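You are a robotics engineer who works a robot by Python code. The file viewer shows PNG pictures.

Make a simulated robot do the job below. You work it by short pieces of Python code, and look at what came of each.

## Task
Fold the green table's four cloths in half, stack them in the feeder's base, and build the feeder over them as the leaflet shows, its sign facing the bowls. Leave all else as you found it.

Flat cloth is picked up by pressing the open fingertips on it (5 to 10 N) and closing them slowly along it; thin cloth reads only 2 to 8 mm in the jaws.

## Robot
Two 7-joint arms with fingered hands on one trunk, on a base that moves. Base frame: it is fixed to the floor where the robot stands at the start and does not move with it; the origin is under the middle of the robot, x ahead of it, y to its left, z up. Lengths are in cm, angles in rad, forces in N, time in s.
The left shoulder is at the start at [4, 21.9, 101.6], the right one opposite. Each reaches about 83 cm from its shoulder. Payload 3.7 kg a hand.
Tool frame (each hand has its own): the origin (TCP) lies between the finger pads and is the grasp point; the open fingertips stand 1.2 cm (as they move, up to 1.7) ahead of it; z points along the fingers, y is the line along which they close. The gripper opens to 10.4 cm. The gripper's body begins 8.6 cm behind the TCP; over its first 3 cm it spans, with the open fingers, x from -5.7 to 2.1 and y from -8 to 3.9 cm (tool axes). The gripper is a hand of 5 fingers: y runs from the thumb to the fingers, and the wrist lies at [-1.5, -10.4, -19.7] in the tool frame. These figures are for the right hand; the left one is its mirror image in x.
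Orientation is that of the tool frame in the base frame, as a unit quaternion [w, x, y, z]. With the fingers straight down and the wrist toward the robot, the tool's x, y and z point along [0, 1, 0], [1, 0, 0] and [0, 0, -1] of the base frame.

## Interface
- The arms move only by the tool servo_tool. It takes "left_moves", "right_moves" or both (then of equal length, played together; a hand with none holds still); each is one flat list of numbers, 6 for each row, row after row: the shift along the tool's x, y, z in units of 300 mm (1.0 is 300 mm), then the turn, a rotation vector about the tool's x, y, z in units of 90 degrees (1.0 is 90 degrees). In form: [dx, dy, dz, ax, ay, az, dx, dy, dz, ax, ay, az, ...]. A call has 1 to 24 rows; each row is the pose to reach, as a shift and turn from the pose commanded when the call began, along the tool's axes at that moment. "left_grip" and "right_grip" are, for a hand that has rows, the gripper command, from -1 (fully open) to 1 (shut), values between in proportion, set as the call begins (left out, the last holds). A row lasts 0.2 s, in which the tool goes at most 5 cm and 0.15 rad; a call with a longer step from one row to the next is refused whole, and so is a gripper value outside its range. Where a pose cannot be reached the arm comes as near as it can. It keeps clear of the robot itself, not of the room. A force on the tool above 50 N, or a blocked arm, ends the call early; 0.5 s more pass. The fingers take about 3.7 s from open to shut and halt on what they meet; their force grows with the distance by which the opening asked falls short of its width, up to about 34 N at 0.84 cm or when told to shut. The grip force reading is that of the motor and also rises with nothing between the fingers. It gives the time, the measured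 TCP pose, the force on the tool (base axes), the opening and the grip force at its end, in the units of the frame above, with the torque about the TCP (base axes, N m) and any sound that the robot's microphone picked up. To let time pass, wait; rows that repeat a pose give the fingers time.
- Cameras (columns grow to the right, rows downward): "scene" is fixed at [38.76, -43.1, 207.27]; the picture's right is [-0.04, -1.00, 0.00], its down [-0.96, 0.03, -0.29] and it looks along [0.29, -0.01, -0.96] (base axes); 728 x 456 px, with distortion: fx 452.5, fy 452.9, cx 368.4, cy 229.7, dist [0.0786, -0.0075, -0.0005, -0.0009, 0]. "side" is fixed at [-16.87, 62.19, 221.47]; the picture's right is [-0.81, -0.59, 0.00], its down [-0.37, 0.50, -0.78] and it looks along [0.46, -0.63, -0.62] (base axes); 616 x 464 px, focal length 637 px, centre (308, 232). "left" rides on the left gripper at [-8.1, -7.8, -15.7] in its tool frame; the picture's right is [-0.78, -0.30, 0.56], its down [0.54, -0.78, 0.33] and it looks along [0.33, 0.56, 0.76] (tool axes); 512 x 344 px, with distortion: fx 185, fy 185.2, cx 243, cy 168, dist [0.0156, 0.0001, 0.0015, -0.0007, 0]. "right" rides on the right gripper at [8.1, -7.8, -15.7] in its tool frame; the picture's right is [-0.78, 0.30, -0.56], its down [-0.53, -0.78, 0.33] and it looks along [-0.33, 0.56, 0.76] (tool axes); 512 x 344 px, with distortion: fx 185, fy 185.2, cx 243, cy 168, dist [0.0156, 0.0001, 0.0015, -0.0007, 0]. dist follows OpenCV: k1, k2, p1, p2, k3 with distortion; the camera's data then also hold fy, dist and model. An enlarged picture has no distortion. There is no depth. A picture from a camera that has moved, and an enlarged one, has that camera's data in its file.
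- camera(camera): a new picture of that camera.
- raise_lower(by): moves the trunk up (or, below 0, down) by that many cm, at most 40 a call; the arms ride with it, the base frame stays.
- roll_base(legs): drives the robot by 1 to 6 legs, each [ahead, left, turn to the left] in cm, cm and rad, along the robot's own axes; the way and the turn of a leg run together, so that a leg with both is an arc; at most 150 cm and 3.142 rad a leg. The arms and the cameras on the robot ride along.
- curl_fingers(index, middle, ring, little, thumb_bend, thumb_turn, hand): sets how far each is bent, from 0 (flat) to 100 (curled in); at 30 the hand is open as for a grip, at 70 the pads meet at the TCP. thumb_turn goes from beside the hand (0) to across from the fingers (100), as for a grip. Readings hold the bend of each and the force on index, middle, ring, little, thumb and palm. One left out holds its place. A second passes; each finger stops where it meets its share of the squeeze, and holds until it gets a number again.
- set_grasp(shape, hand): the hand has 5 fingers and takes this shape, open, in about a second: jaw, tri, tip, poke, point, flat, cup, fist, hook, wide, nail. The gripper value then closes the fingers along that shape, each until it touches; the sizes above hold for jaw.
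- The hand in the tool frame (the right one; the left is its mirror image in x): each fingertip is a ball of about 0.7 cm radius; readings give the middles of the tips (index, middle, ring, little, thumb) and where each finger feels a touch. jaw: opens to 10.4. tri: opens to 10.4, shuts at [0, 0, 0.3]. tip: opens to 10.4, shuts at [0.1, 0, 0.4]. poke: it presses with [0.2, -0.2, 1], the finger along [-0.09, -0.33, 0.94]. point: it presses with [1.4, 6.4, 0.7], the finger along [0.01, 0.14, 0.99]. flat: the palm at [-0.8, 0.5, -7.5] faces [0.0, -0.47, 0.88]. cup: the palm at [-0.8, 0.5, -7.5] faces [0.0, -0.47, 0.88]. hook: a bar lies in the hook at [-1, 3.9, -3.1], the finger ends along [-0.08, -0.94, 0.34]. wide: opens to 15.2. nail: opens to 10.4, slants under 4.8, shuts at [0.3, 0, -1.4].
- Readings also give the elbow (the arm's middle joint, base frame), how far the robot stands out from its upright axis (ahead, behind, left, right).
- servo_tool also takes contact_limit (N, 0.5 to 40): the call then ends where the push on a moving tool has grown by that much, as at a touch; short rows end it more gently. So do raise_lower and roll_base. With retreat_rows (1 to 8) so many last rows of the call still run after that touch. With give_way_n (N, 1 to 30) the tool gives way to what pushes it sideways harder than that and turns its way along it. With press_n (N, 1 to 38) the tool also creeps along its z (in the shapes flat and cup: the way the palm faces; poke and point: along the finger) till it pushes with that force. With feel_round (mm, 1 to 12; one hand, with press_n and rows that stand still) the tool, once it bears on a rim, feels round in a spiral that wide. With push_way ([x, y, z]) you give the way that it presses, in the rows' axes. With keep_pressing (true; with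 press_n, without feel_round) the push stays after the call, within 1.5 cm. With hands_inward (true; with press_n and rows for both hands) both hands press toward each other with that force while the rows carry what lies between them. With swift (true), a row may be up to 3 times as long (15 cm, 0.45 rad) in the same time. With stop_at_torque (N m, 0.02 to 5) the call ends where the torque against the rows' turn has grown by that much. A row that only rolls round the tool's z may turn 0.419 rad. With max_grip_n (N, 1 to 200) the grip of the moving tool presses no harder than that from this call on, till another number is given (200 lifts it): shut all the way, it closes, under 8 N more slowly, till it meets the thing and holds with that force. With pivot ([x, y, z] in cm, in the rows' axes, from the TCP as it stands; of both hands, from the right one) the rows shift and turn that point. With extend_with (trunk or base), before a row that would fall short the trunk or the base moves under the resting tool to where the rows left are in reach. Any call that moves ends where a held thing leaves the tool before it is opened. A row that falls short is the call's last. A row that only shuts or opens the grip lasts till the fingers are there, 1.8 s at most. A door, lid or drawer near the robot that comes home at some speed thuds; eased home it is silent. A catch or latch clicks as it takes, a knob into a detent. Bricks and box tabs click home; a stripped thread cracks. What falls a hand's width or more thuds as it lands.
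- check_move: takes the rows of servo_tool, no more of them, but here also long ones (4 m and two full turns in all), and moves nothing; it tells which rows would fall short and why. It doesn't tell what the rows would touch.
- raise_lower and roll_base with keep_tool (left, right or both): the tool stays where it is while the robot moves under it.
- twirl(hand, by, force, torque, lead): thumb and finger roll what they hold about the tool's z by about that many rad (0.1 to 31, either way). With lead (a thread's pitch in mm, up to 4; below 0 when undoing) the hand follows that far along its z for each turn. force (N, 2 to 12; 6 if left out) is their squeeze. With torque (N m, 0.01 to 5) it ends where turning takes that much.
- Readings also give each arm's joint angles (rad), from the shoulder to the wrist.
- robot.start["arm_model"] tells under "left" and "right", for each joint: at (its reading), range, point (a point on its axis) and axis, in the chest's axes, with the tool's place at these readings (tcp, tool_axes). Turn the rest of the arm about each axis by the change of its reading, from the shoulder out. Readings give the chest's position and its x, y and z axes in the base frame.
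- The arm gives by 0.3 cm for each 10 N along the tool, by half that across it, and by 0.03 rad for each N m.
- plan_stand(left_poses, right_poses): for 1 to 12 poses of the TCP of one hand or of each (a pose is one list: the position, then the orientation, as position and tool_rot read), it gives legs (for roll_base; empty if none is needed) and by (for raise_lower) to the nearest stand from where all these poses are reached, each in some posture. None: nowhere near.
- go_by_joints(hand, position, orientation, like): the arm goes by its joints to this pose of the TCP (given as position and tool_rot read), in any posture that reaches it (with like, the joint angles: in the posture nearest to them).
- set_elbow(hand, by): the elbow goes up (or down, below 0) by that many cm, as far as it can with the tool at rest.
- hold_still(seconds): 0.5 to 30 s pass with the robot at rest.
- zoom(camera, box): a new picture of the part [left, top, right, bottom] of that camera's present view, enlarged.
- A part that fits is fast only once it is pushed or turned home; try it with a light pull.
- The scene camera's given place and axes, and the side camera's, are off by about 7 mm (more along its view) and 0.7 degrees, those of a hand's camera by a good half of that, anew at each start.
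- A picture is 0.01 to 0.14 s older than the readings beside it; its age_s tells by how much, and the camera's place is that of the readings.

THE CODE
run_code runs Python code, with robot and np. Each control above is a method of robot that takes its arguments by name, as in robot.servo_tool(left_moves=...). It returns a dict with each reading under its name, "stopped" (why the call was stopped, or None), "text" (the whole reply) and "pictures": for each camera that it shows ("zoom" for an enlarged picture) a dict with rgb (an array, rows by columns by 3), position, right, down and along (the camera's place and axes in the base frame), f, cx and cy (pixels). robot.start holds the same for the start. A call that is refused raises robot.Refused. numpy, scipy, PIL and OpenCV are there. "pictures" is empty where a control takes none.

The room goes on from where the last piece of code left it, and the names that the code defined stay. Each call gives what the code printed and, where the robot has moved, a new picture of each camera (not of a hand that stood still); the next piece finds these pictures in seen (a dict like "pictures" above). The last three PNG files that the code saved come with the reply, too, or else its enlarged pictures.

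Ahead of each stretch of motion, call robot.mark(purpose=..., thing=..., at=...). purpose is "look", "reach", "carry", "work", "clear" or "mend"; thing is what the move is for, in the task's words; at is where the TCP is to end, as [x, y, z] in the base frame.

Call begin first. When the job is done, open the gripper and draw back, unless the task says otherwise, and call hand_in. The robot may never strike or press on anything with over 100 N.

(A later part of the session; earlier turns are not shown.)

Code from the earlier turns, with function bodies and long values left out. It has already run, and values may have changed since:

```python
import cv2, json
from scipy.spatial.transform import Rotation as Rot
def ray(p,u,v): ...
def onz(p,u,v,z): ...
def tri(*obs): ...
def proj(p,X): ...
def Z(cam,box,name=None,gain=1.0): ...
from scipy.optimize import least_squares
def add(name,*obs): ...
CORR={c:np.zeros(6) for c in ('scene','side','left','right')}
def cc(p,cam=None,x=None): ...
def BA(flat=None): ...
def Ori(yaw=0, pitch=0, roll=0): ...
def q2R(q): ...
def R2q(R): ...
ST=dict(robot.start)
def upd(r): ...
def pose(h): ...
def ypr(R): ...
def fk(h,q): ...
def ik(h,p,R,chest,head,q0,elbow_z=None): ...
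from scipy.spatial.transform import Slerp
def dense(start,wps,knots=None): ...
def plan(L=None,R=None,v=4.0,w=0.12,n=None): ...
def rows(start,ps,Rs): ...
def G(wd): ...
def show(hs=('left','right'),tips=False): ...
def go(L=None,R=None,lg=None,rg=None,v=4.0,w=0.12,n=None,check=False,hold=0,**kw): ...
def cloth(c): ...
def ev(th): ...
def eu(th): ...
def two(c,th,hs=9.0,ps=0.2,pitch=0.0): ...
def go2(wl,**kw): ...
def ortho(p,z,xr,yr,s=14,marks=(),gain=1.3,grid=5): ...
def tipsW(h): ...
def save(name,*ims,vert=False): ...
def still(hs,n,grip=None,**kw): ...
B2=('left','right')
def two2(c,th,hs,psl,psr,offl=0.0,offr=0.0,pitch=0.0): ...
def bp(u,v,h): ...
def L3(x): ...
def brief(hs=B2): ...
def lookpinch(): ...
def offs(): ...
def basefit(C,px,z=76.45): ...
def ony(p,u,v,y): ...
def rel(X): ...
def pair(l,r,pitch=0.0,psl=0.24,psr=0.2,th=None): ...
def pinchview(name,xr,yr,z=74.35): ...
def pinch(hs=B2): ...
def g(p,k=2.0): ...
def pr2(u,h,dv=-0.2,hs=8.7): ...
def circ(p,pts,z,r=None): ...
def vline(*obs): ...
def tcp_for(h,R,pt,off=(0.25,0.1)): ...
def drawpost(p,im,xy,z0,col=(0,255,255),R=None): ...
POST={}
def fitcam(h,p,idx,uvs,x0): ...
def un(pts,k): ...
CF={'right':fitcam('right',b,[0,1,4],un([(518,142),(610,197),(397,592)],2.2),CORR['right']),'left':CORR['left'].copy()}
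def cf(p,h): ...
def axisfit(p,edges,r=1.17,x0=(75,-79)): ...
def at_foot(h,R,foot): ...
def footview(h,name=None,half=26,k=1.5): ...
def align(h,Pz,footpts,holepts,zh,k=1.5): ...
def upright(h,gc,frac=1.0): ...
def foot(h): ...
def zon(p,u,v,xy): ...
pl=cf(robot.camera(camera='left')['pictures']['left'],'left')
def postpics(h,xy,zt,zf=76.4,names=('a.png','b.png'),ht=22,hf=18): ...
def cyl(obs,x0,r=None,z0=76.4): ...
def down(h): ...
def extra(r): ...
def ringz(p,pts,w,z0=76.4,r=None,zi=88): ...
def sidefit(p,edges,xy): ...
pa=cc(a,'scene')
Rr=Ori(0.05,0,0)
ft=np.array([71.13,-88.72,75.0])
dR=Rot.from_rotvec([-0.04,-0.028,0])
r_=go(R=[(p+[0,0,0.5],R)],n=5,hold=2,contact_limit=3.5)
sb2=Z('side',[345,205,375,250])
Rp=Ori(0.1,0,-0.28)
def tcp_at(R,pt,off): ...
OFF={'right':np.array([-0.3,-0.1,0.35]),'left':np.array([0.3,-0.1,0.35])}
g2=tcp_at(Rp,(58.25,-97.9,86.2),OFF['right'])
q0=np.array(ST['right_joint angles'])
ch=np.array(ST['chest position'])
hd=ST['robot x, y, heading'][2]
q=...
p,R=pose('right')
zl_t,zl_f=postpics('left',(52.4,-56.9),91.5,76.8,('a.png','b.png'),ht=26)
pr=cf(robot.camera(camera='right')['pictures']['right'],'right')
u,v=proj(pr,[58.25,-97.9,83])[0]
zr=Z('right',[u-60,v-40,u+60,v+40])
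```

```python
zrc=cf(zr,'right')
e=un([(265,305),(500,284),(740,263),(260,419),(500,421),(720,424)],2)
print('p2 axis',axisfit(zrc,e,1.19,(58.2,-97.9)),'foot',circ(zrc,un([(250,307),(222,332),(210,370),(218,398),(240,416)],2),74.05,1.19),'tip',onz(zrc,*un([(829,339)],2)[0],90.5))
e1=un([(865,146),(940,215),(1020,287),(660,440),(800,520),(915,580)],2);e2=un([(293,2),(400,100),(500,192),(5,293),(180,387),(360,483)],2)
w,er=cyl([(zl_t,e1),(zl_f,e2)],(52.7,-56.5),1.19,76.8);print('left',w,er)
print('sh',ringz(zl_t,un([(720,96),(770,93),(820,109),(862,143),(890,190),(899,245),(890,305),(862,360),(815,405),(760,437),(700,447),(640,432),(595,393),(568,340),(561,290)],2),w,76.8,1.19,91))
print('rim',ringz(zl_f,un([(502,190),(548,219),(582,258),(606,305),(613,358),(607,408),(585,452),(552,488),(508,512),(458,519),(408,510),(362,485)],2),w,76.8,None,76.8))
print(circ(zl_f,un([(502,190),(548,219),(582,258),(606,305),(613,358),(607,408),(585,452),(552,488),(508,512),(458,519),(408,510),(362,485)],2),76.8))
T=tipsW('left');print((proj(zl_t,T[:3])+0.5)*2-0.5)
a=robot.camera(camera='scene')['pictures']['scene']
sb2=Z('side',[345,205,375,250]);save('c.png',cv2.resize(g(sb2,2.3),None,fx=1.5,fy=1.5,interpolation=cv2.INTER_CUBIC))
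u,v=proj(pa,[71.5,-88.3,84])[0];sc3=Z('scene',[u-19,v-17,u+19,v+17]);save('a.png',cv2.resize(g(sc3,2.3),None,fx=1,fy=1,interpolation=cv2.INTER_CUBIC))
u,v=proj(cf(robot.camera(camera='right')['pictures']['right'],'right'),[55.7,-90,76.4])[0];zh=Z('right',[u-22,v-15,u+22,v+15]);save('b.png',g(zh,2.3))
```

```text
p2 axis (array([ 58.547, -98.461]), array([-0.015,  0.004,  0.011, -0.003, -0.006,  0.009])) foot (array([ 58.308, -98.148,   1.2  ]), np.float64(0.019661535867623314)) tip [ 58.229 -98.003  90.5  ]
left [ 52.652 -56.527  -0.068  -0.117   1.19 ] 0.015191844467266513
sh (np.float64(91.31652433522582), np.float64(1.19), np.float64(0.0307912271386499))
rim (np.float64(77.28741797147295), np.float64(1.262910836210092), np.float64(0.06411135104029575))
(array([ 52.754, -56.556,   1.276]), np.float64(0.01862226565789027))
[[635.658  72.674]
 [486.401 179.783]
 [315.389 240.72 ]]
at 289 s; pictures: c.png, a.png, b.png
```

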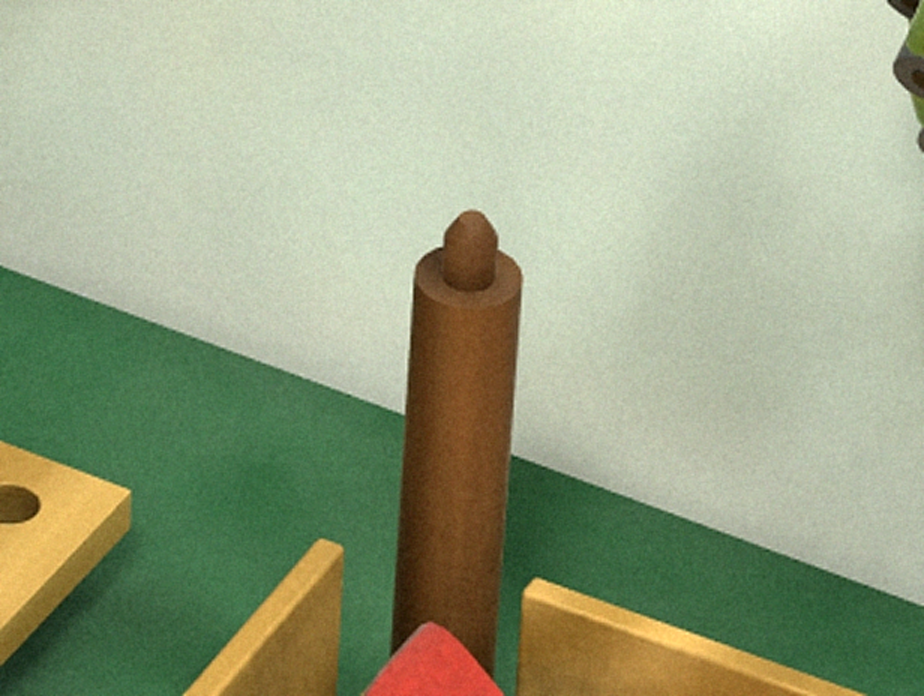

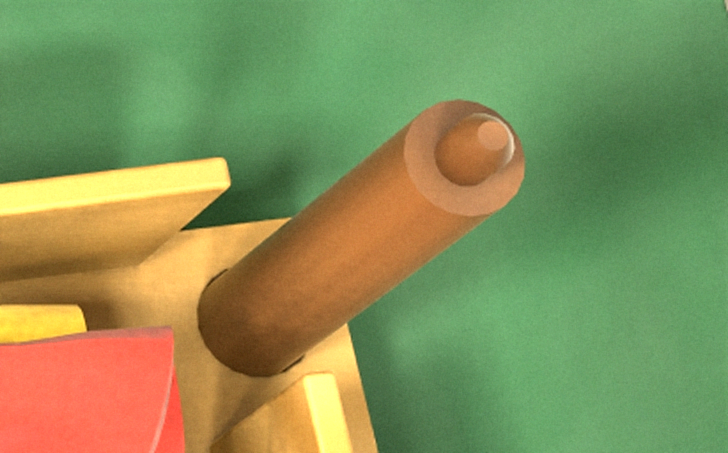

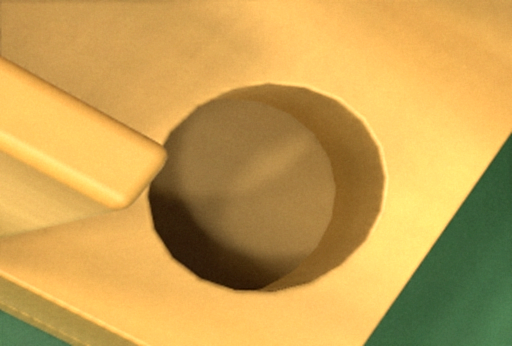

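```python
print(CF,CORR)
for h,nm in (('left','a.png'),('right','b.png')):
    pic=cf(robot.camera(camera=h)['pictures'][h],h);T=tipsW(h)
    uv=proj(pic,T);c=uv[[0,1,2,4]].mean(0)
    z=Z(h,[c[0]-68,c[1]-32,c[0]+68,c[1]+60]);zc=cf(z,h);im=cv2.resize(g(z,2.6),None,fx=2.5,fy=2.5,interpolation=cv2.INTER_CUBIC)
    for t in T:
        u,v=(proj(zc,t)[0]+0.5)*2.5-0.5;rr=0.62*zc['f']*2.5/((t-zc['position'])@zc['along'])
        cv2.circle(im,(int(u),int(v)),int(rr),(255,0,0),1,cv2.LINE_AA);cv2.circle(im,(int(u),int(v)),2,(255,0,0),-1);print(h,round(u),round(v),round(rr))
    save(nm,im);globals()['ft_'+h]=z
```

```text
{'right': array([ 0.06 ,  0.722, -0.538, -0.002,  0.   ,  0.005]), 'left': array([-0.392, -0.095,  0.16 , -0.005,  0.001, -0.   ])} {'scene': array([ 0.993,  0.052,  2.815,  0.025,  0.005, -0.003]), 'side': array([-0.11 , -0.111, -0.001,  0.009, -0.002,  0.003]), 'left': array([-0.392, -0.095,  0.16 , -0.005,  0.001, -0.   ]), 'right': array([-0.019,  0.275, -0.446, -0.002,  0.   ,  0.005])}
left 684 116 52
left 579 192 51
left 457 235 50
left 292 265 51
left 838 667 62
right 592 122 51
right 697 192 49
right 816 253 49
right 965 264 49
right 455 642 60
at 289 s; pictures: a.png, b.png
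```

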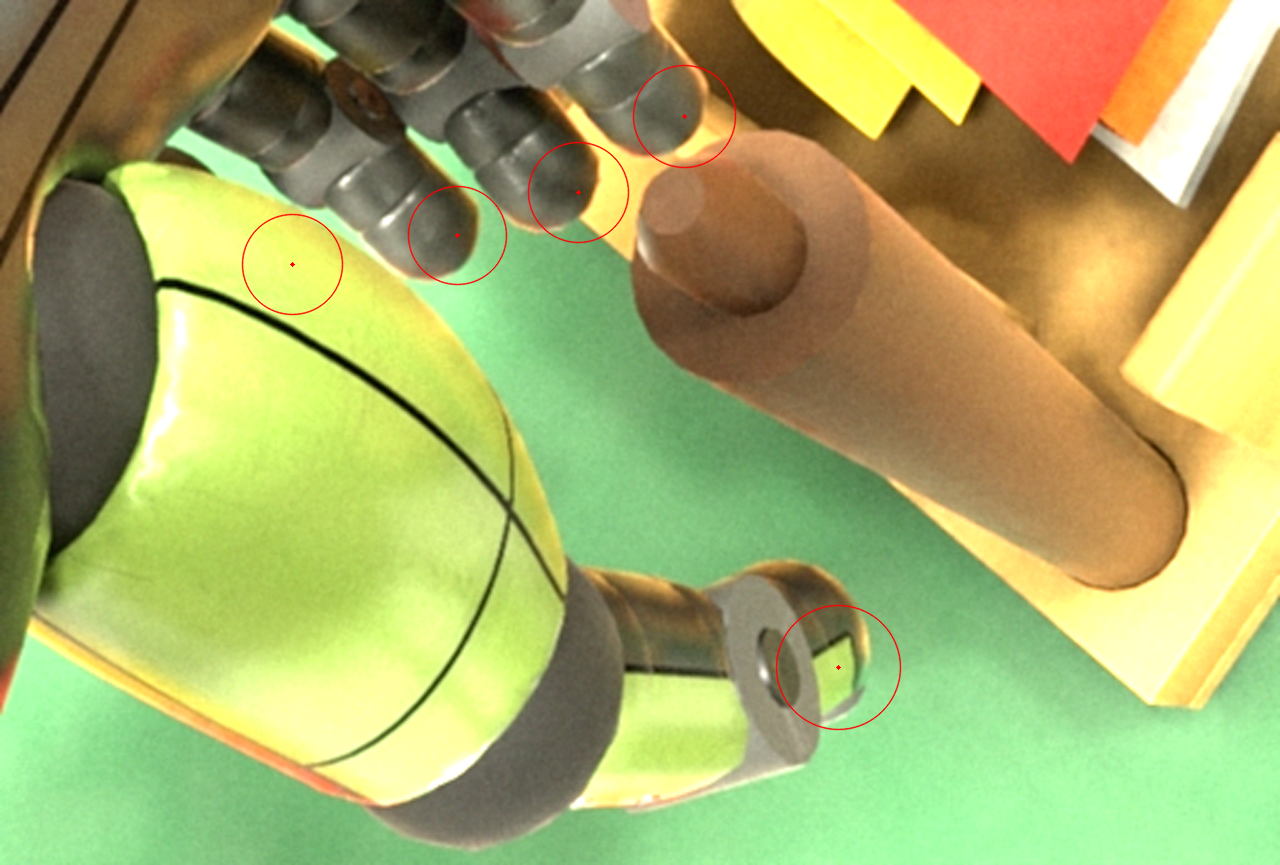

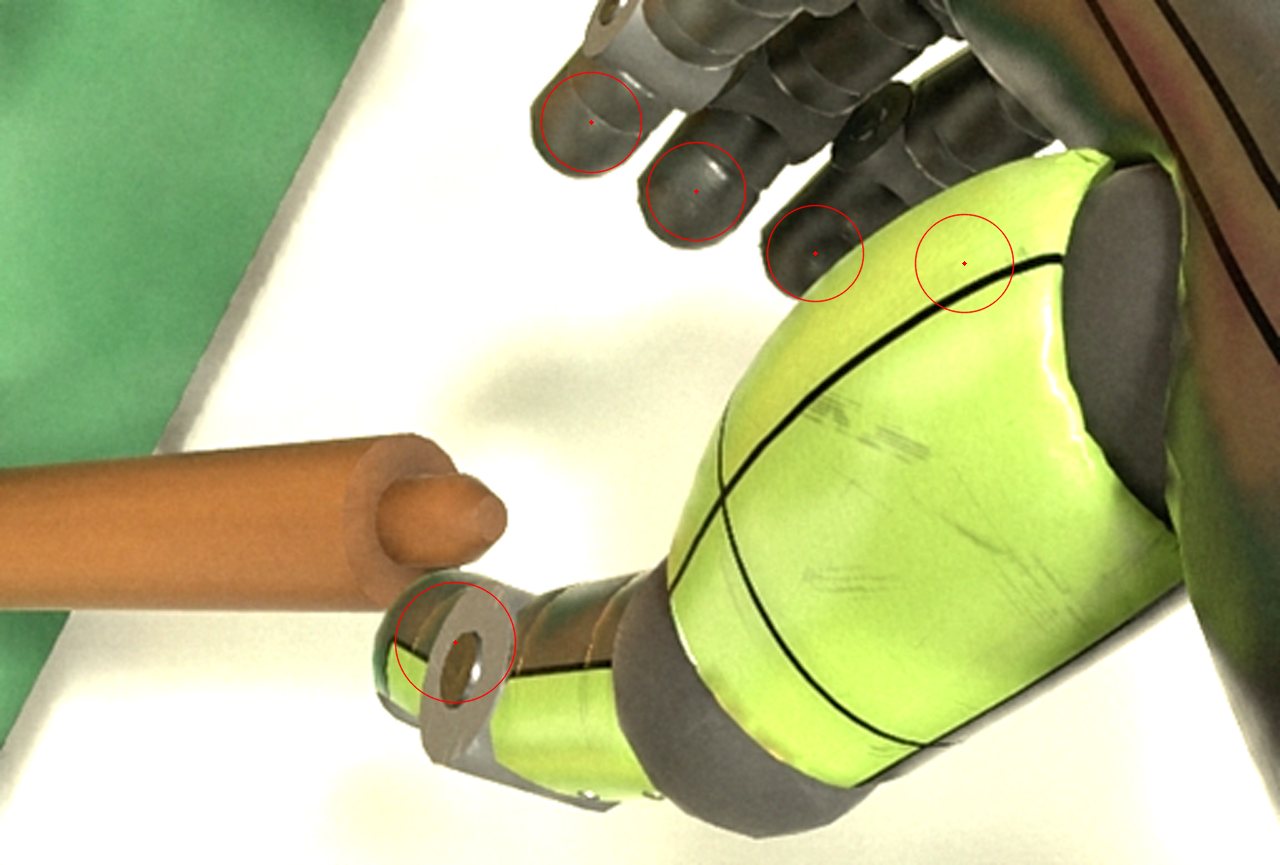

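```python
T=tipsW('left')[[0,1,2,4]];obs=un([(655,98),(544,172),(424,222),(797,634)],2.5)
x0=CORR['left'].copy()
def res(d):
    x=x0.copy();x[:3]+=d;return np.append((proj(cc(ft_left,'left',x),T)-obs).ravel(),3*d[2])
s_=least_squares(res,[0,0,0]);print(s_.x,s_.fun.round(1))
old=CF['left'].copy();CF['left']=x0.copy();CF['left'][:3]+=s_.x
def recal(p,d):
    q=dict(p);B=np.stack([p['right'],p['down'],p['along']],1);q['position']=np.array(p['position'])+B@d;return q
Bc=np.stack([cc(pl,'left',np.zeros(6))[k] for k in('right','down','along')],1)
lf=cf(ft_left,'left');dW=lf['position']-cc(ft_left,'left',old)['position'];print('shift',dW)
zt2=dict(zl_t);zt2['position']=zl_t['position']+dW;zf2=dict(zl_f);zf2['position']=zl_f['position']+dW
w,er=cyl([(zt2,e1),(zf2,e2)],(52.7,-56.5),1.19,76.8);print('left',w,er)
rimL=un([(502,190),(548,219),(582,258),(606,305),(613,358),(607,408),(585,452),(552,488),(508,512),(458,519),(408,510),(362,485)],2)
for z in (76.5,76.8,77.1):print(z,circ(zf2,rimL,z))
zhc=cf(zh,'right');rimR=[(270,83),(345,105),(384,175),(365,240),(300,285),(240,291),(175,255),(149,190),(200,105)]
for z in (76.1,76.4):print(z,circ(zhc,rimR,z))
```

```text
[ 0.405  0.209 -0.26 ] [-1.8 -0.   1.2  0.6  1.4 -2.3 -0.6  1.3 -0.8]
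shift [-0.505 -0.103 -0.096]
left [ 52.14  -56.641  -0.068  -0.117   1.19 ] 0.015191844159760937
76.5 (array([ 52.321, -56.628,   1.285]), np.float64(0.01875978921703414))
76.8 (array([ 52.215, -56.674,   1.271]), np.float64(0.018557577098955003))
77.1 (array([ 52.109, -56.719,   1.257]), np.float64(0.018355364977866717))
76.1 (array([ 55.741, -90.293,   1.27 ]), np.float64(0.018177755876089607))
76.4 (array([ 55.672, -90.237,   1.258]), np.float64(0.017998408233688812))
at 289 s; pictures: none, as the robot has not moved
```

```python
hl=np.array([52.2,-56.68,76.85]);hr=np.array([55.69,-90.25,76.3])
ax=np.array([-0.072,-0.118,1.]);ax/=np.linalg.norm(ax);Rt=Rot.from_rotvec(np.cross([0,0,1.],ax))
RLg=Rt*Ori(-0.42,0,0);gL=tcp_at(RLg,hl+ax*11.3,OFF['left'])
g2=tcp_at(Rp,(58.27,-98.08,86.3),OFF['right'])
pL,RL=pose('left');print(gL,g2)
Lw=[(pL+RL.apply([-0.7,-0.75,0.1]),Slerp([0,1],Rot.concatenate([RL,RLg]))(0.4)),(gL,RLg)];Rw=[(g2+[0.1,0.7,3.5],Rp),(g2,Rp)]
r_=go(L=Lw,R=Rw,check=True)
if 'every row is in reach' in r_['text']:
    go(L=Lw,R=Rw,n=7,hold=1);show()
    still(B2,6,grip=1.0,max_grip_n=7);show(tips=True)
```

```text
[ 51.34  -58.354  88.351] [ 58.331 -97.687  86.553]
2 rows; every row is in reach
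left fingertips at the last pose, as now bent (base frame): [[54.1, -60.2, 87.9], [54.7, -58.6, 88.1], [55.5, -57.3, 88.7], [56.2, -56.0, 90.1], [48.4, -57.0, 87.9]]
right fingertips at the last pose, as now bent (base frame): [[61.5, -96.9, 86.0], [61.7, -98.5, 86.4], [61.8, -100.0, 87.3], [62.2, -101.0, 88.8], [55.1, -98.1, 86.2]]
t 291.4 stopped None robot [17.62, -45.15, 0.071] chest [17.55, -45.49, 111.14]
left [ 51.33 -58.4   88.32] ypr [-0.419 -0.016  0.131] F [-0.9, 0.3, 0.4] T [-0.02, -0.08, 0.01] w 4.93 gf 0.2 elbow [51.3, -27.2, 108.31]
   q [1.48, -0.14, -1.62, 1.925, 0.808, -1.677, 1.501] ff [0.1, 0.0, 0.1, 0.1, 0.0, 0.0]
right [ 58.33 -97.67  86.57] ypr [ 0.1   -0.    -0.281] F [-0.3, 0.0, -0.1] T [-0.01, -0.04, 0.0] w 4.86 gf 0.1 elbow [20.11, -98.01, 116.1]
   q [0.906, 1.854, -1.234, 1.963, 1.121, -0.639, 0.323] ff [0.0, 0.0, 0.0, 0.1, 0.2, 0.0]
t 294.9 stopped None robot [17.62, -45.15, 0.071] chest [17.54, -45.5, 111.14]
left [ 51.35 -58.4   88.28] ypr [-0.419 -0.016  0.131] F [-1.4, -0.2, 1.9] T [0.0, -0.07, 0.01] w 1.57 gf 4.5 elbow [51.3, -27.2, 108.31]
   q [1.48, -0.14, -1.62, 1.925, 0.806, -1.674, 1.499] ff [3.3, 2.5, 0.0, 0.0, 5.7, 0.0]
   tips [[-0.57, 1.53, 0.42], [1.2, 1.66, 0.32], [2.74, 0.98, -0.02], [4.2, 1.24, -1.25], [0.02, -1.67, 0.34]]
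right [ 58.32 -97.67  86.56] ypr [ 0.1   -0.    -0.281] F [-0.2, -0.1, -0.1] T [0.02, -0.03, 0.01] w 1.26 gf 7.1 elbow [20.11, -98.01, 116.1]
   q [0.906, 1.854, -1.234, 1.963, 1.121, -0.639, 0.323] ff [4.4, 3.0, 0.1, 0.1, 7.4, 0.1]
   tips [[0.72, 1.0, 0.46], [-1.3, 1.4, 0.36], [-2.81, 0.53, 0.0], [-4.3, 0.65, -1.24], [-0.1, -1.89, 0.25]]
at 295 s; pictures: scene, right, left, side
```

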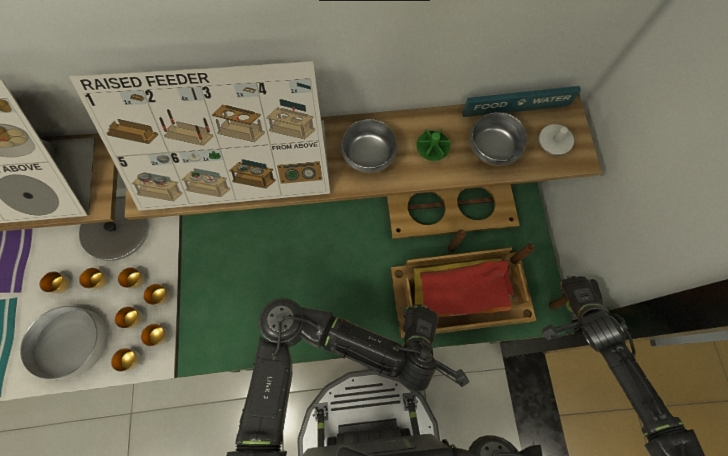

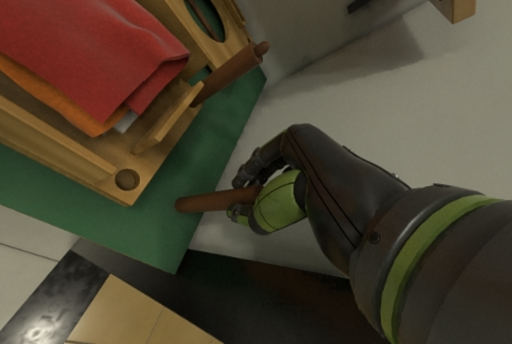

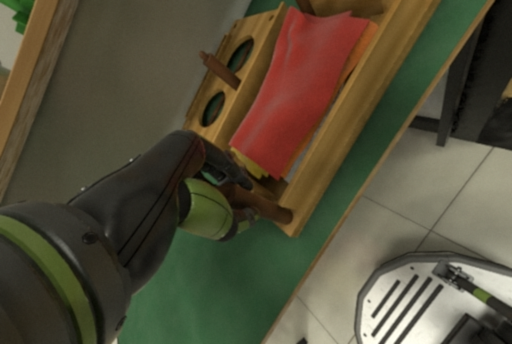

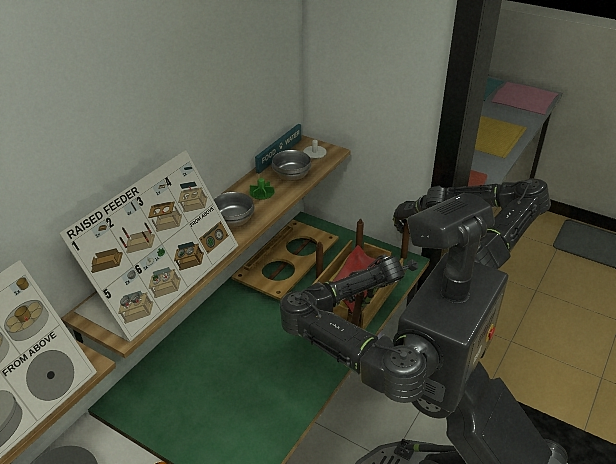

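```python
robot.mark(purpose='carry',thing='near posts',at=[55.75,-89.85,89.5])
p,R=pose('right');POST['right']=R.inv().apply(np.array([58.27,-98.08,74.0])-p)
pL,RL=pose('left');Ri=Rt.inv()
half=Rot.from_rotvec(Ri.as_rotvec()*0.5)
Lw=[(hl+half.apply(pL-hl),half*RL),(hl+Ri.apply(pL-hl),Ri*RL)]
Lw=[(pL,RL),Lw[0],Lw[1],Lw[1]]
Rw=[at_foot('right',Rp,(58.27,-98.0,76.2)),at_foot('right',Rp,(57.4,-96.3,77.6)),at_foot('right',Rp,(55.85,-92.2,77.5)),at_foot('right',Rp,(55.69,-90.3,77.1))]
go(L=Lw,R=Rw,n=10,hold=2,max_grip_n=14);show(tips=True)
PR=footview('right','a.png',half=20)
zl_t,zl_f=postpics('left',(52.2,-56.7),91.3,76.8,('b.png','c.png'),ht=26)
```

```text
t 297.7 stopped None robot [17.62, -45.15, 0.071] chest [17.54, -45.45, 111.12]
left [ 52.19 -57.02  88.48] ypr [-0.423  0.001 -0.002] F [-0.7, -0.1, 2.8] T [0.02, -0.07, 0.01] w 1.46 gf 13.7 elbow [51.41, -22.88, 107.02]
   q [1.438, -0.003, -1.573, 1.991, 0.803, -1.566, 1.484] ff [7.2, 5.7, 0.1, 0.1, 11.2, 0.1]
   tips [[-0.6, 1.43, 0.37], [1.11, 1.63, 0.4], [2.74, 0.98, -0.02], [4.2, 1.24, -1.25], [0.03, -1.46, 0.44]]
right [ 55.74 -89.97  89.66] ypr [ 0.1   -0.    -0.281] F [-0.1, -0.2, -0.5] T [0.04, -0.02, 0.02] w 1.1 gf 13.9 elbow [18.7, -97.79, 116.61]
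   q [0.965, 1.897, -1.175, 2.262, 0.995, -0.85, 0.572] ff [8.6, 6.8, 0.0, 0.0, 13.3, 0.1]
   tips [[0.53, 1.1, 0.43], [-1.12, 1.38, 0.45], [-2.81, 0.53, 0.0], [-4.3, 0.65, -1.24], [0.04, -1.79, 0.31]]
at 298 s; pictures: scene, right, left, side, a.png, b.png, c.png
```

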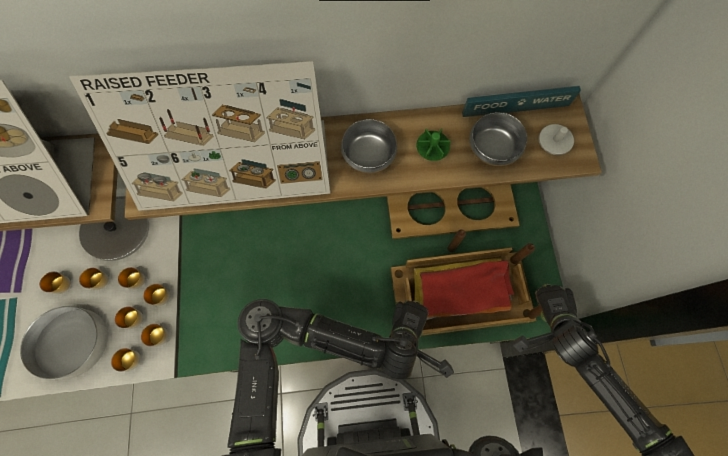

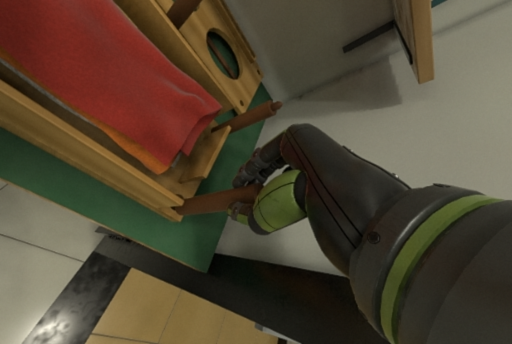

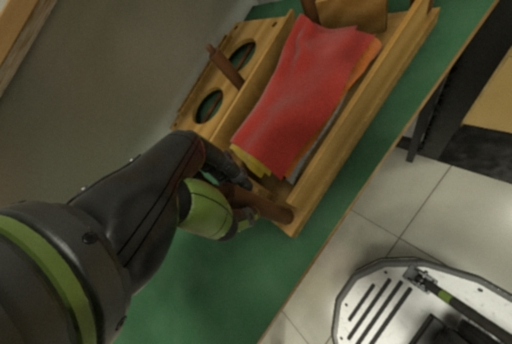

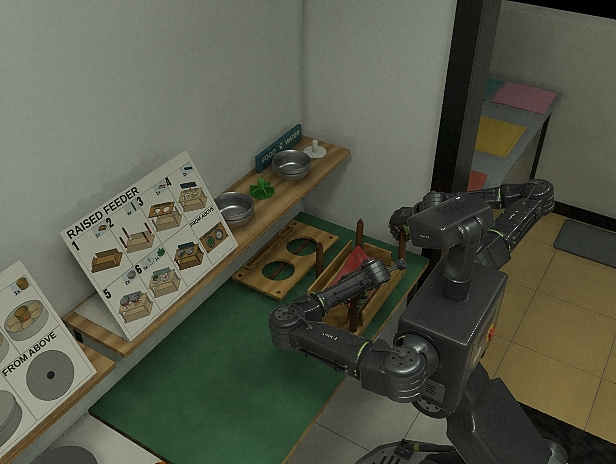

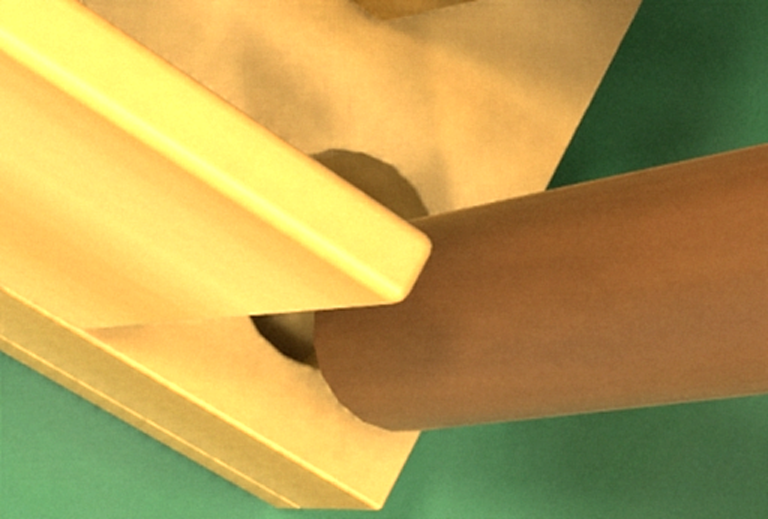

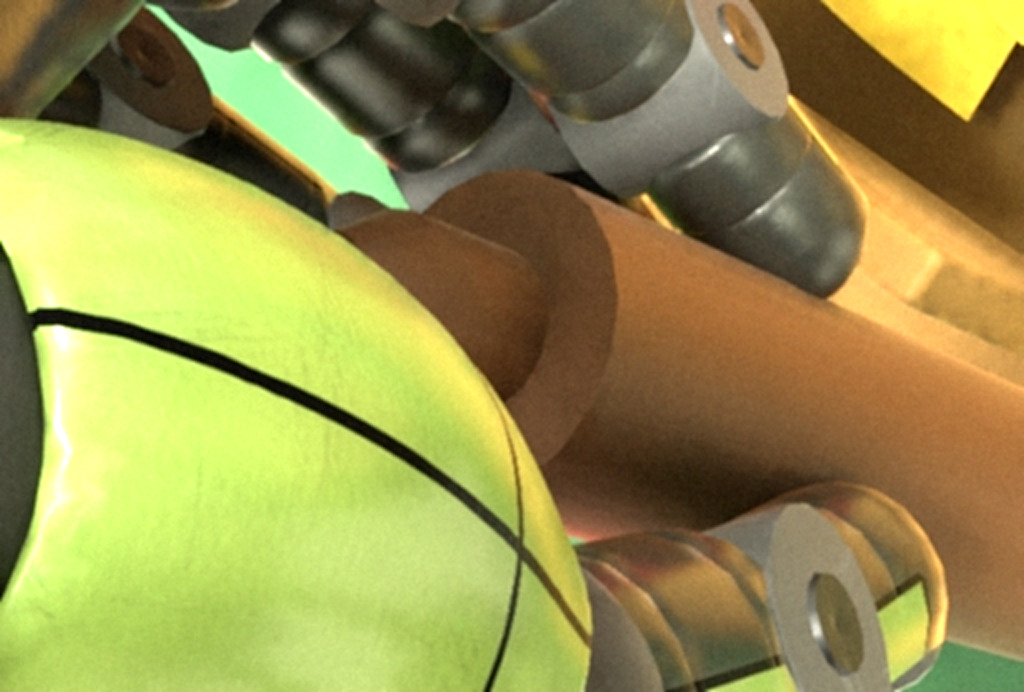

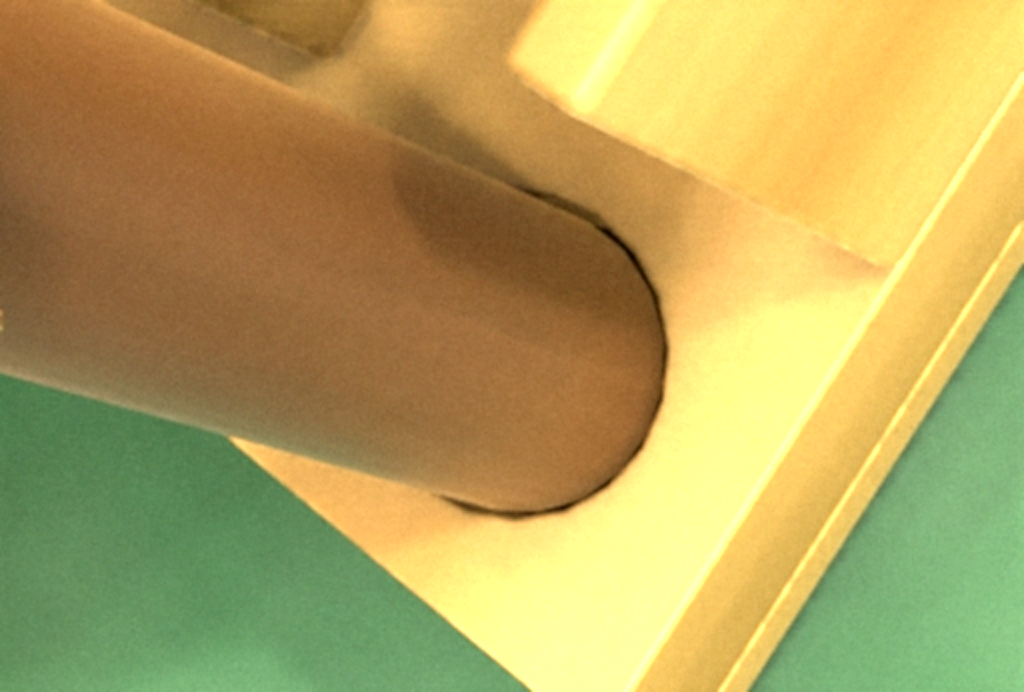

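```python
fp=un([(313,318),(316,355),(328,388),(350,414),(380,429)],1.5);hp=un([(312,155),(335,148),(365,154),(395,168),(415,190),(428,214),(250,317),(262,335),(282,354),(305,364)],1.5)
ed=un([(420,218),(550,190),(765,145),(420,430),(600,412),(765,396)],1.5)
o,e=circ(PR,hp,76.3);print('hole',o,e)
p,R=pose('right');gc=p+R.apply([-0.25,-0.25,0.37]);print('gc',gc,'expected foot',foot('right'))
for zf_ in (76.8,77.1,77.4):print(zf_,circ(PR,fp,zf_,1.19))
print(cyl([(PR,ed)],(55.3,-90.5),1.19,77.1))
e1=un([(575,187),(700,240),(830,300),(1020,388),(948,641),(1020,658)],2);e2=un([(125,2),(300,88),(520,186),(5,374),(230,436),(440,495)],2)
w,er=cyl([(zl_t,e1),(zl_f,e2)],(52.2,-56.7),1.19,76.85);print('left',w,er)
print('sh',ringz(zl_t,un([(430,210),(470,180),(520,169),(570,185),(603,230),(618,290),(610,360),(580,425),(545,462)],2),w,76.85,1.19,91))
print(circ(zl_f,un([(520,186),(560,196),(600,218),(635,256),(660,305),(666,358),(660,405),(640,450),(606,487),(565,510),(515,518),(465,508)],2),76.85))
p,R=pose('left');print(p+R.apply([0.25,0.03,0.4]))
```

```text
hole [ 55.68  -90.256   1.262] 0.020689138237295346
gc [ 55.526 -90.336  89.374] expected foot [ 55.69 -90.38  77.1 ]
76.8 (array([ 55.376, -91.233,   1.2  ]), np.float64(0.01108443660394598))
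77.1 (array([ 55.28 , -91.096,   1.2  ]), np.float64(0.009381153663333475))
77.4 (array([ 55.185, -90.96 ,   1.2  ]), np.float64(0.00858064133079628))
(array([ 55.3  , -91.119,   0.014,   0.052,   1.19 ]), np.float64(0.0033987764081233607))
left [ 51.973 -56.749   0.042   0.011   1.19 ] 0.04171721910295889
sh (np.float64(91.18342533693932), np.float64(1.19), np.float64(0.014306660868814047))
(array([ 52.182, -56.664,   1.271]), np.float64(0.013306137913753346))
[ 52.319 -56.805  88.08 ]
at 298 s; pictures: none, as the robot has not moved
```

```python
p,R=pose('right');POST['right']=R.inv().apply(np.array([55.29,-91.11,77.12])-p)
Rr=upright('right',(-0.25,-0.25,0.37));print(ypr(Rr))
pL,RL=pose('left')
go(L=[(pL+[-0.1,0.12,0],RL)],R=[at_foot('right',Rr,(55.68,-90.27,76.7))],n=4,hold=2);show()
PR=footview('right','a.png',half=16,k=2)
```

```text
[ 0.099 -0.025 -0.221]
t 299.4 stopped None robot [17.62, -45.15, 0.071] chest [17.54, -45.46, 111.12]
left [ 52.1  -56.88  88.46] ypr [-0.423 -0.002 -0.004] F [-0.5, -0.4, 2.0] T [-0.04, -0.13, 0.0] w 1.57 gf 10.7 elbow [51.41, -22.78, 106.91]
   q [1.436, 0.0, -1.573, 2.0, 0.801, -1.569, 1.487] ff [8.1, 6.1, 0.0, 0.1, 11.6, 0.0]
right [ 55.88 -89.88  89.3 ] ypr [ 0.099 -0.023 -0.22 ] F [-0.2, -0.1, -0.4] T [0.02, -0.02, 0.0] w 1.14 gf 14.0 elbow [18.2, -97.59, 116.87]
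   q [0.967, 1.915, -1.201, 2.236, 1.044, -0.764, 0.555] ff [7.7, 6.8, 0.0, 0.0, 13.8, 0.0]
at 299 s; pictures: scene, right, side, a.png
```

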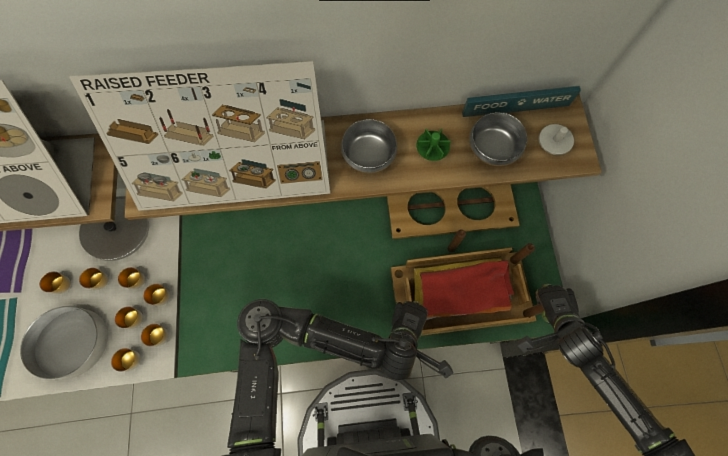

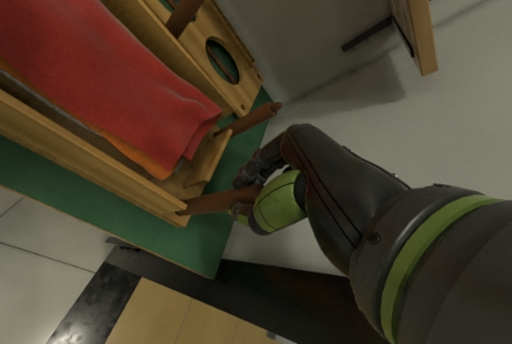

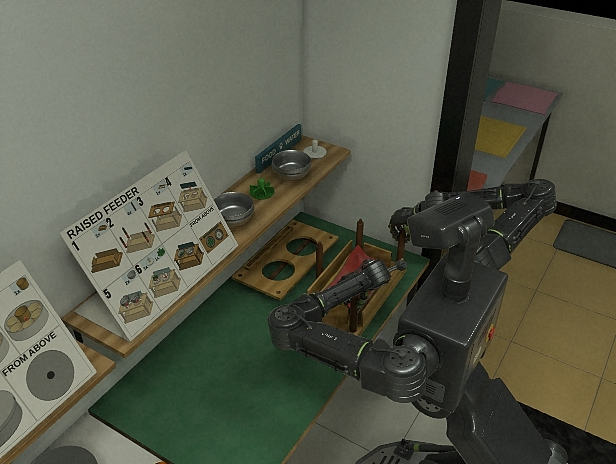

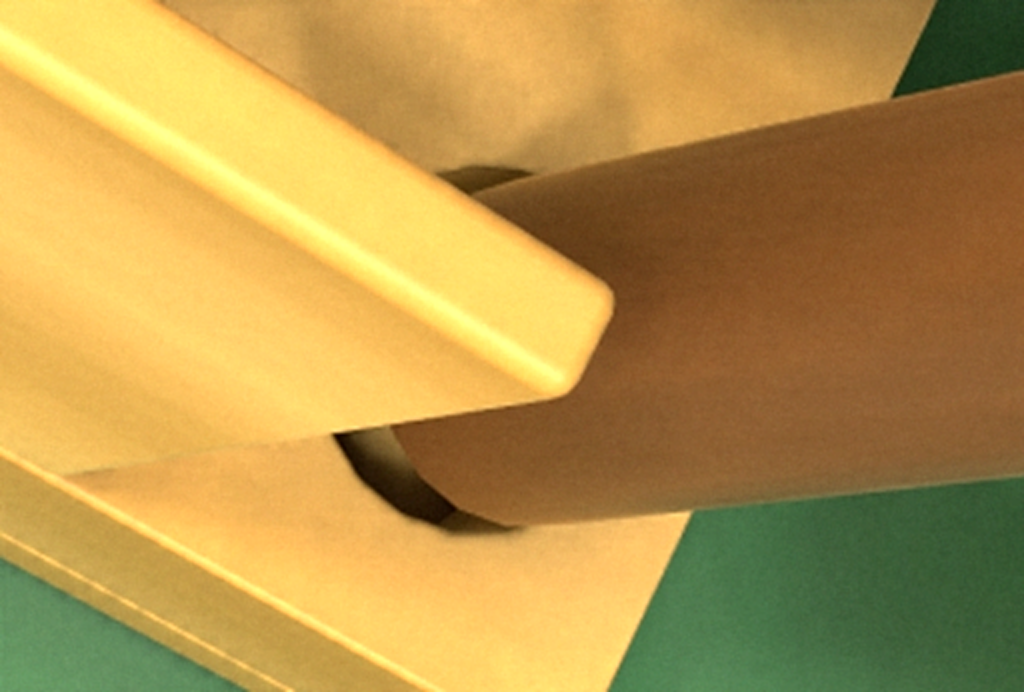

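```python
fp=un([(390,428),(418,472),(457,510),(510,527),(478,192)],2);hp=un([(440,174),(478,165),(530,171),(334,436),(360,476),(400,512),(450,533),(515,531)],2)
o,e=circ(PR,hp,76.3,1.262);f,e2=circ(PR,fp,76.7,1.19);print(o,e,f,e2)
d=np.append(o[:2]-f[:2],0);print('shift',d)
robot.mark(purpose='work',thing='near posts into their holes',at=[55.9,-89.8,87.4])
if np.linalg.norm(d)<0.4:
    p,R=pose('right')
    go(R=[(p+d+[0,0,-0.1],R),(p+d+[0,0,-0.7],R)],n=4,contact_limit=3);show(('right',))
    r_=still(('right',),5,press_n=5,push_way=down('right'));show(('right',),True)
    for i in range(2):
        r_=still(('left',),7,press_n=24,max_grip_n=24);show(('left',),True);print(extra(r_))
```

```text
[ 55.688 -90.249   1.2  ] 0.016579747868336936 [ 55.725 -90.415   1.2  ] 0.012365430897140595
shift [-0.037  0.166  0.   ]
STOPPED stopped in row 4 (right hand): the force on the tool changed by as much as was asked; the commanded pose now lies on the row's line, as far along as the tool got
t 300.8 stopped stopped in row 4 (right hand): the force on the tool changed by as much as was asked; the commanded pose now lies on the row's line, as far along as the tool got robot [17.62, -45.15, 0.071] chest [17.53, -45.44, 111.12]
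right [ 55.88 -89.65  88.96] ypr [ 0.099 -0.023 -0.22 ] F [0.1, -0.3, 1.2] T [0.02, -0.02, 0.0] w 1.17 gf 14.0 elbow [18.4, -97.69, 116.81]
   q [0.963, 1.909, -1.21, 2.241, 1.021, -0.763, 0.576] ff [7.7, 7.0, 0.1, 0.0, 14.1, 0.0]
t 301.9 stopped None robot [17.62, -45.15, 0.071] chest [17.53, -45.4, 111.13]
right [ 55.88 -89.69  88.92] ypr [ 0.1   -0.025 -0.221] F [-0.2, -0.1, 4.3] T [0.01, -0.01, 0.01] w 1.18 gf 13.7 elbow [18.4, -97.69, 116.81]
   q [0.962, 1.908, -1.211, 2.238, 1.018, -0.759, 0.576] ff [8.2, 7.3, 0.1, 0.0, 14.7, 0.0]
   tips [[0.51, 1.12, 0.33], [-1.09, 1.46, 0.36], [-2.81, 0.53, 0.0], [-4.3, 0.65, -1.24], [0.04, -1.84, 0.32]]
t 303.7 stopped None robot [17.62, -45.15, 0.071] chest [17.36, -45.37, 111.14]
left [ 52.08 -57.15  87.45] ypr [-0.425 -0.013 -0.006] F [-0.9, -0.2, 17.4] T [-0.02, -0.13, 0.0] w 1.49 gf 24.3 elbow [51.3, -22.89, 106.21]
   q [1.414, -0.003, -1.597, 1.991, 0.759, -1.552, 1.492] ff [14.4, 12.0, 0.0, 0.1, 23.6, 0.1]
   tips [[-0.58, 1.35, 0.28], [1.06, 1.53, 0.3], [2.74, 0.98, -0.02], [4.2, 1.24, -1.25], [-0.03, -1.34, 0.28]]
{'stopped': None, 'time_s': 303.7, "left joints allow a turn about the tool's z of": [2.967, -1.222], 'trunk travel left (down, up)': [-34.9, 12.2], 'stands out': [42.0, 38.0, 27.0, 59.0]}
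t 305.3 stopped None robot [17.62, -45.15, 0.071] chest [17.3, -45.37, 111.14]
left [ 51.94 -57.1   86.64] ypr [-0.426 -0.015 -0.007] F [-3.4, -0.3, 19.7] T [-0.01, -0.12, 0.0] w 1.52 gf 24.3 elbow [51.21, -22.79, 105.7]
   q [1.398, 0.0, -1.614, 1.99, 0.74, -1.543, 1.496] ff [14.8, 11.1, 0.0, 0.0, 24.5, 0.0]
   tips [[-0.6, 1.42, 0.33], [1.14, 1.72, 0.24], [2.74, 0.98, -0.02], [4.2, 1.24, -1.25], [0.01, -1.3, 0.17]]
{'stopped': None, 'time_s': 305.3, "left joints allow a turn about the tool's z of": [2.967, -1.222], 'trunk travel left (down, up)': [-34.9, 12.2], 'stands out': [42.0, 38.0, 27.0, 59.0]}
at 305 s; pictures: scene, right, left, side
```

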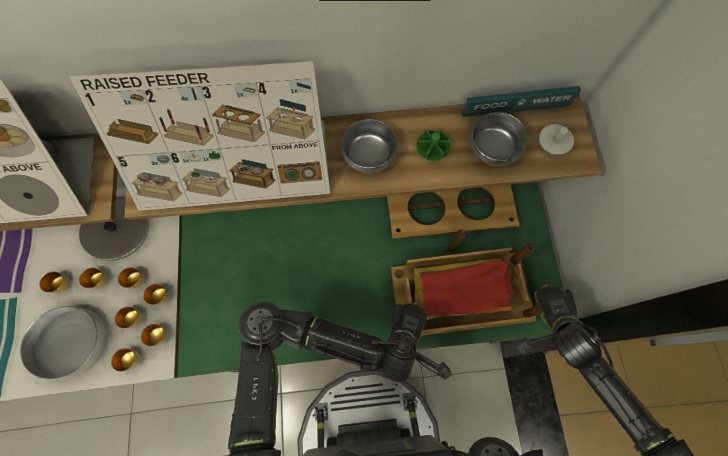

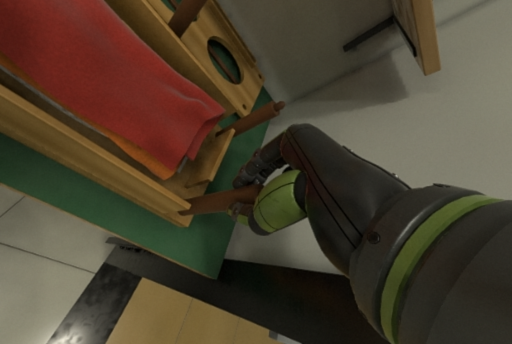

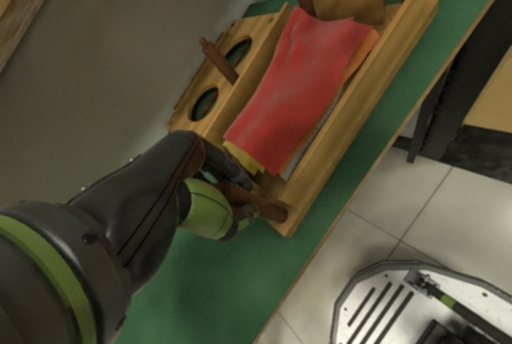

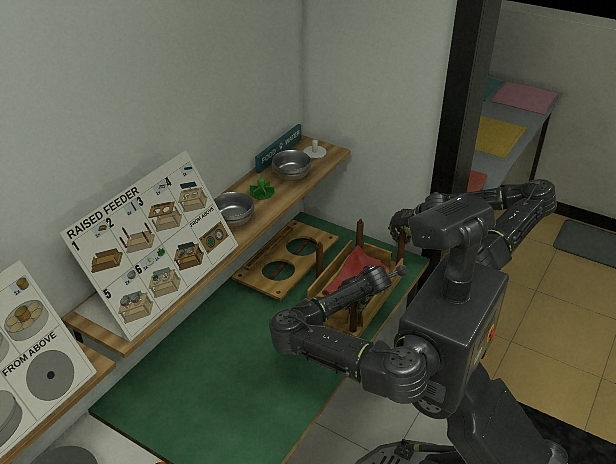

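```python
show()
PR=footview('right','a.png',half=16,k=2)
zl_t,zl_f=postpics('left',(52.2,-56.7),90.3,76.8,('b.png','c.png'),ht=26)
```

```text
t 305.3 stopped None robot [17.62, -45.15, 0.071] chest [17.3, -45.37, 111.14]
left [ 51.94 -57.1   86.64] ypr [-0.426 -0.015 -0.007] F [-3.4, -0.3, 19.7] T [-0.01, -0.12, 0.0] w 1.52 gf 24.3 elbow [51.21, -22.79, 105.7]
   q [1.398, 0.0, -1.614, 1.99, 0.74, -1.543, 1.496] ff [14.8, 11.1, 0.0, 0.0, 24.5, 0.0]
right [ 55.73 -89.7   88.91] ypr [ 0.1   -0.026 -0.22 ] F [0.0, 0.1, 2.8] T [0.01, -0.04, 0.01] w 1.18 gf 14.8 elbow [18.4, -97.69, 116.81]
   q [0.962, 1.908, -1.215, 2.238, 1.016, -0.756, 0.578] ff [8.4, 7.1, 0.0, 0.1, 14.4, 0.1]
at 305 s; pictures: a.png, b.png, c.png
```

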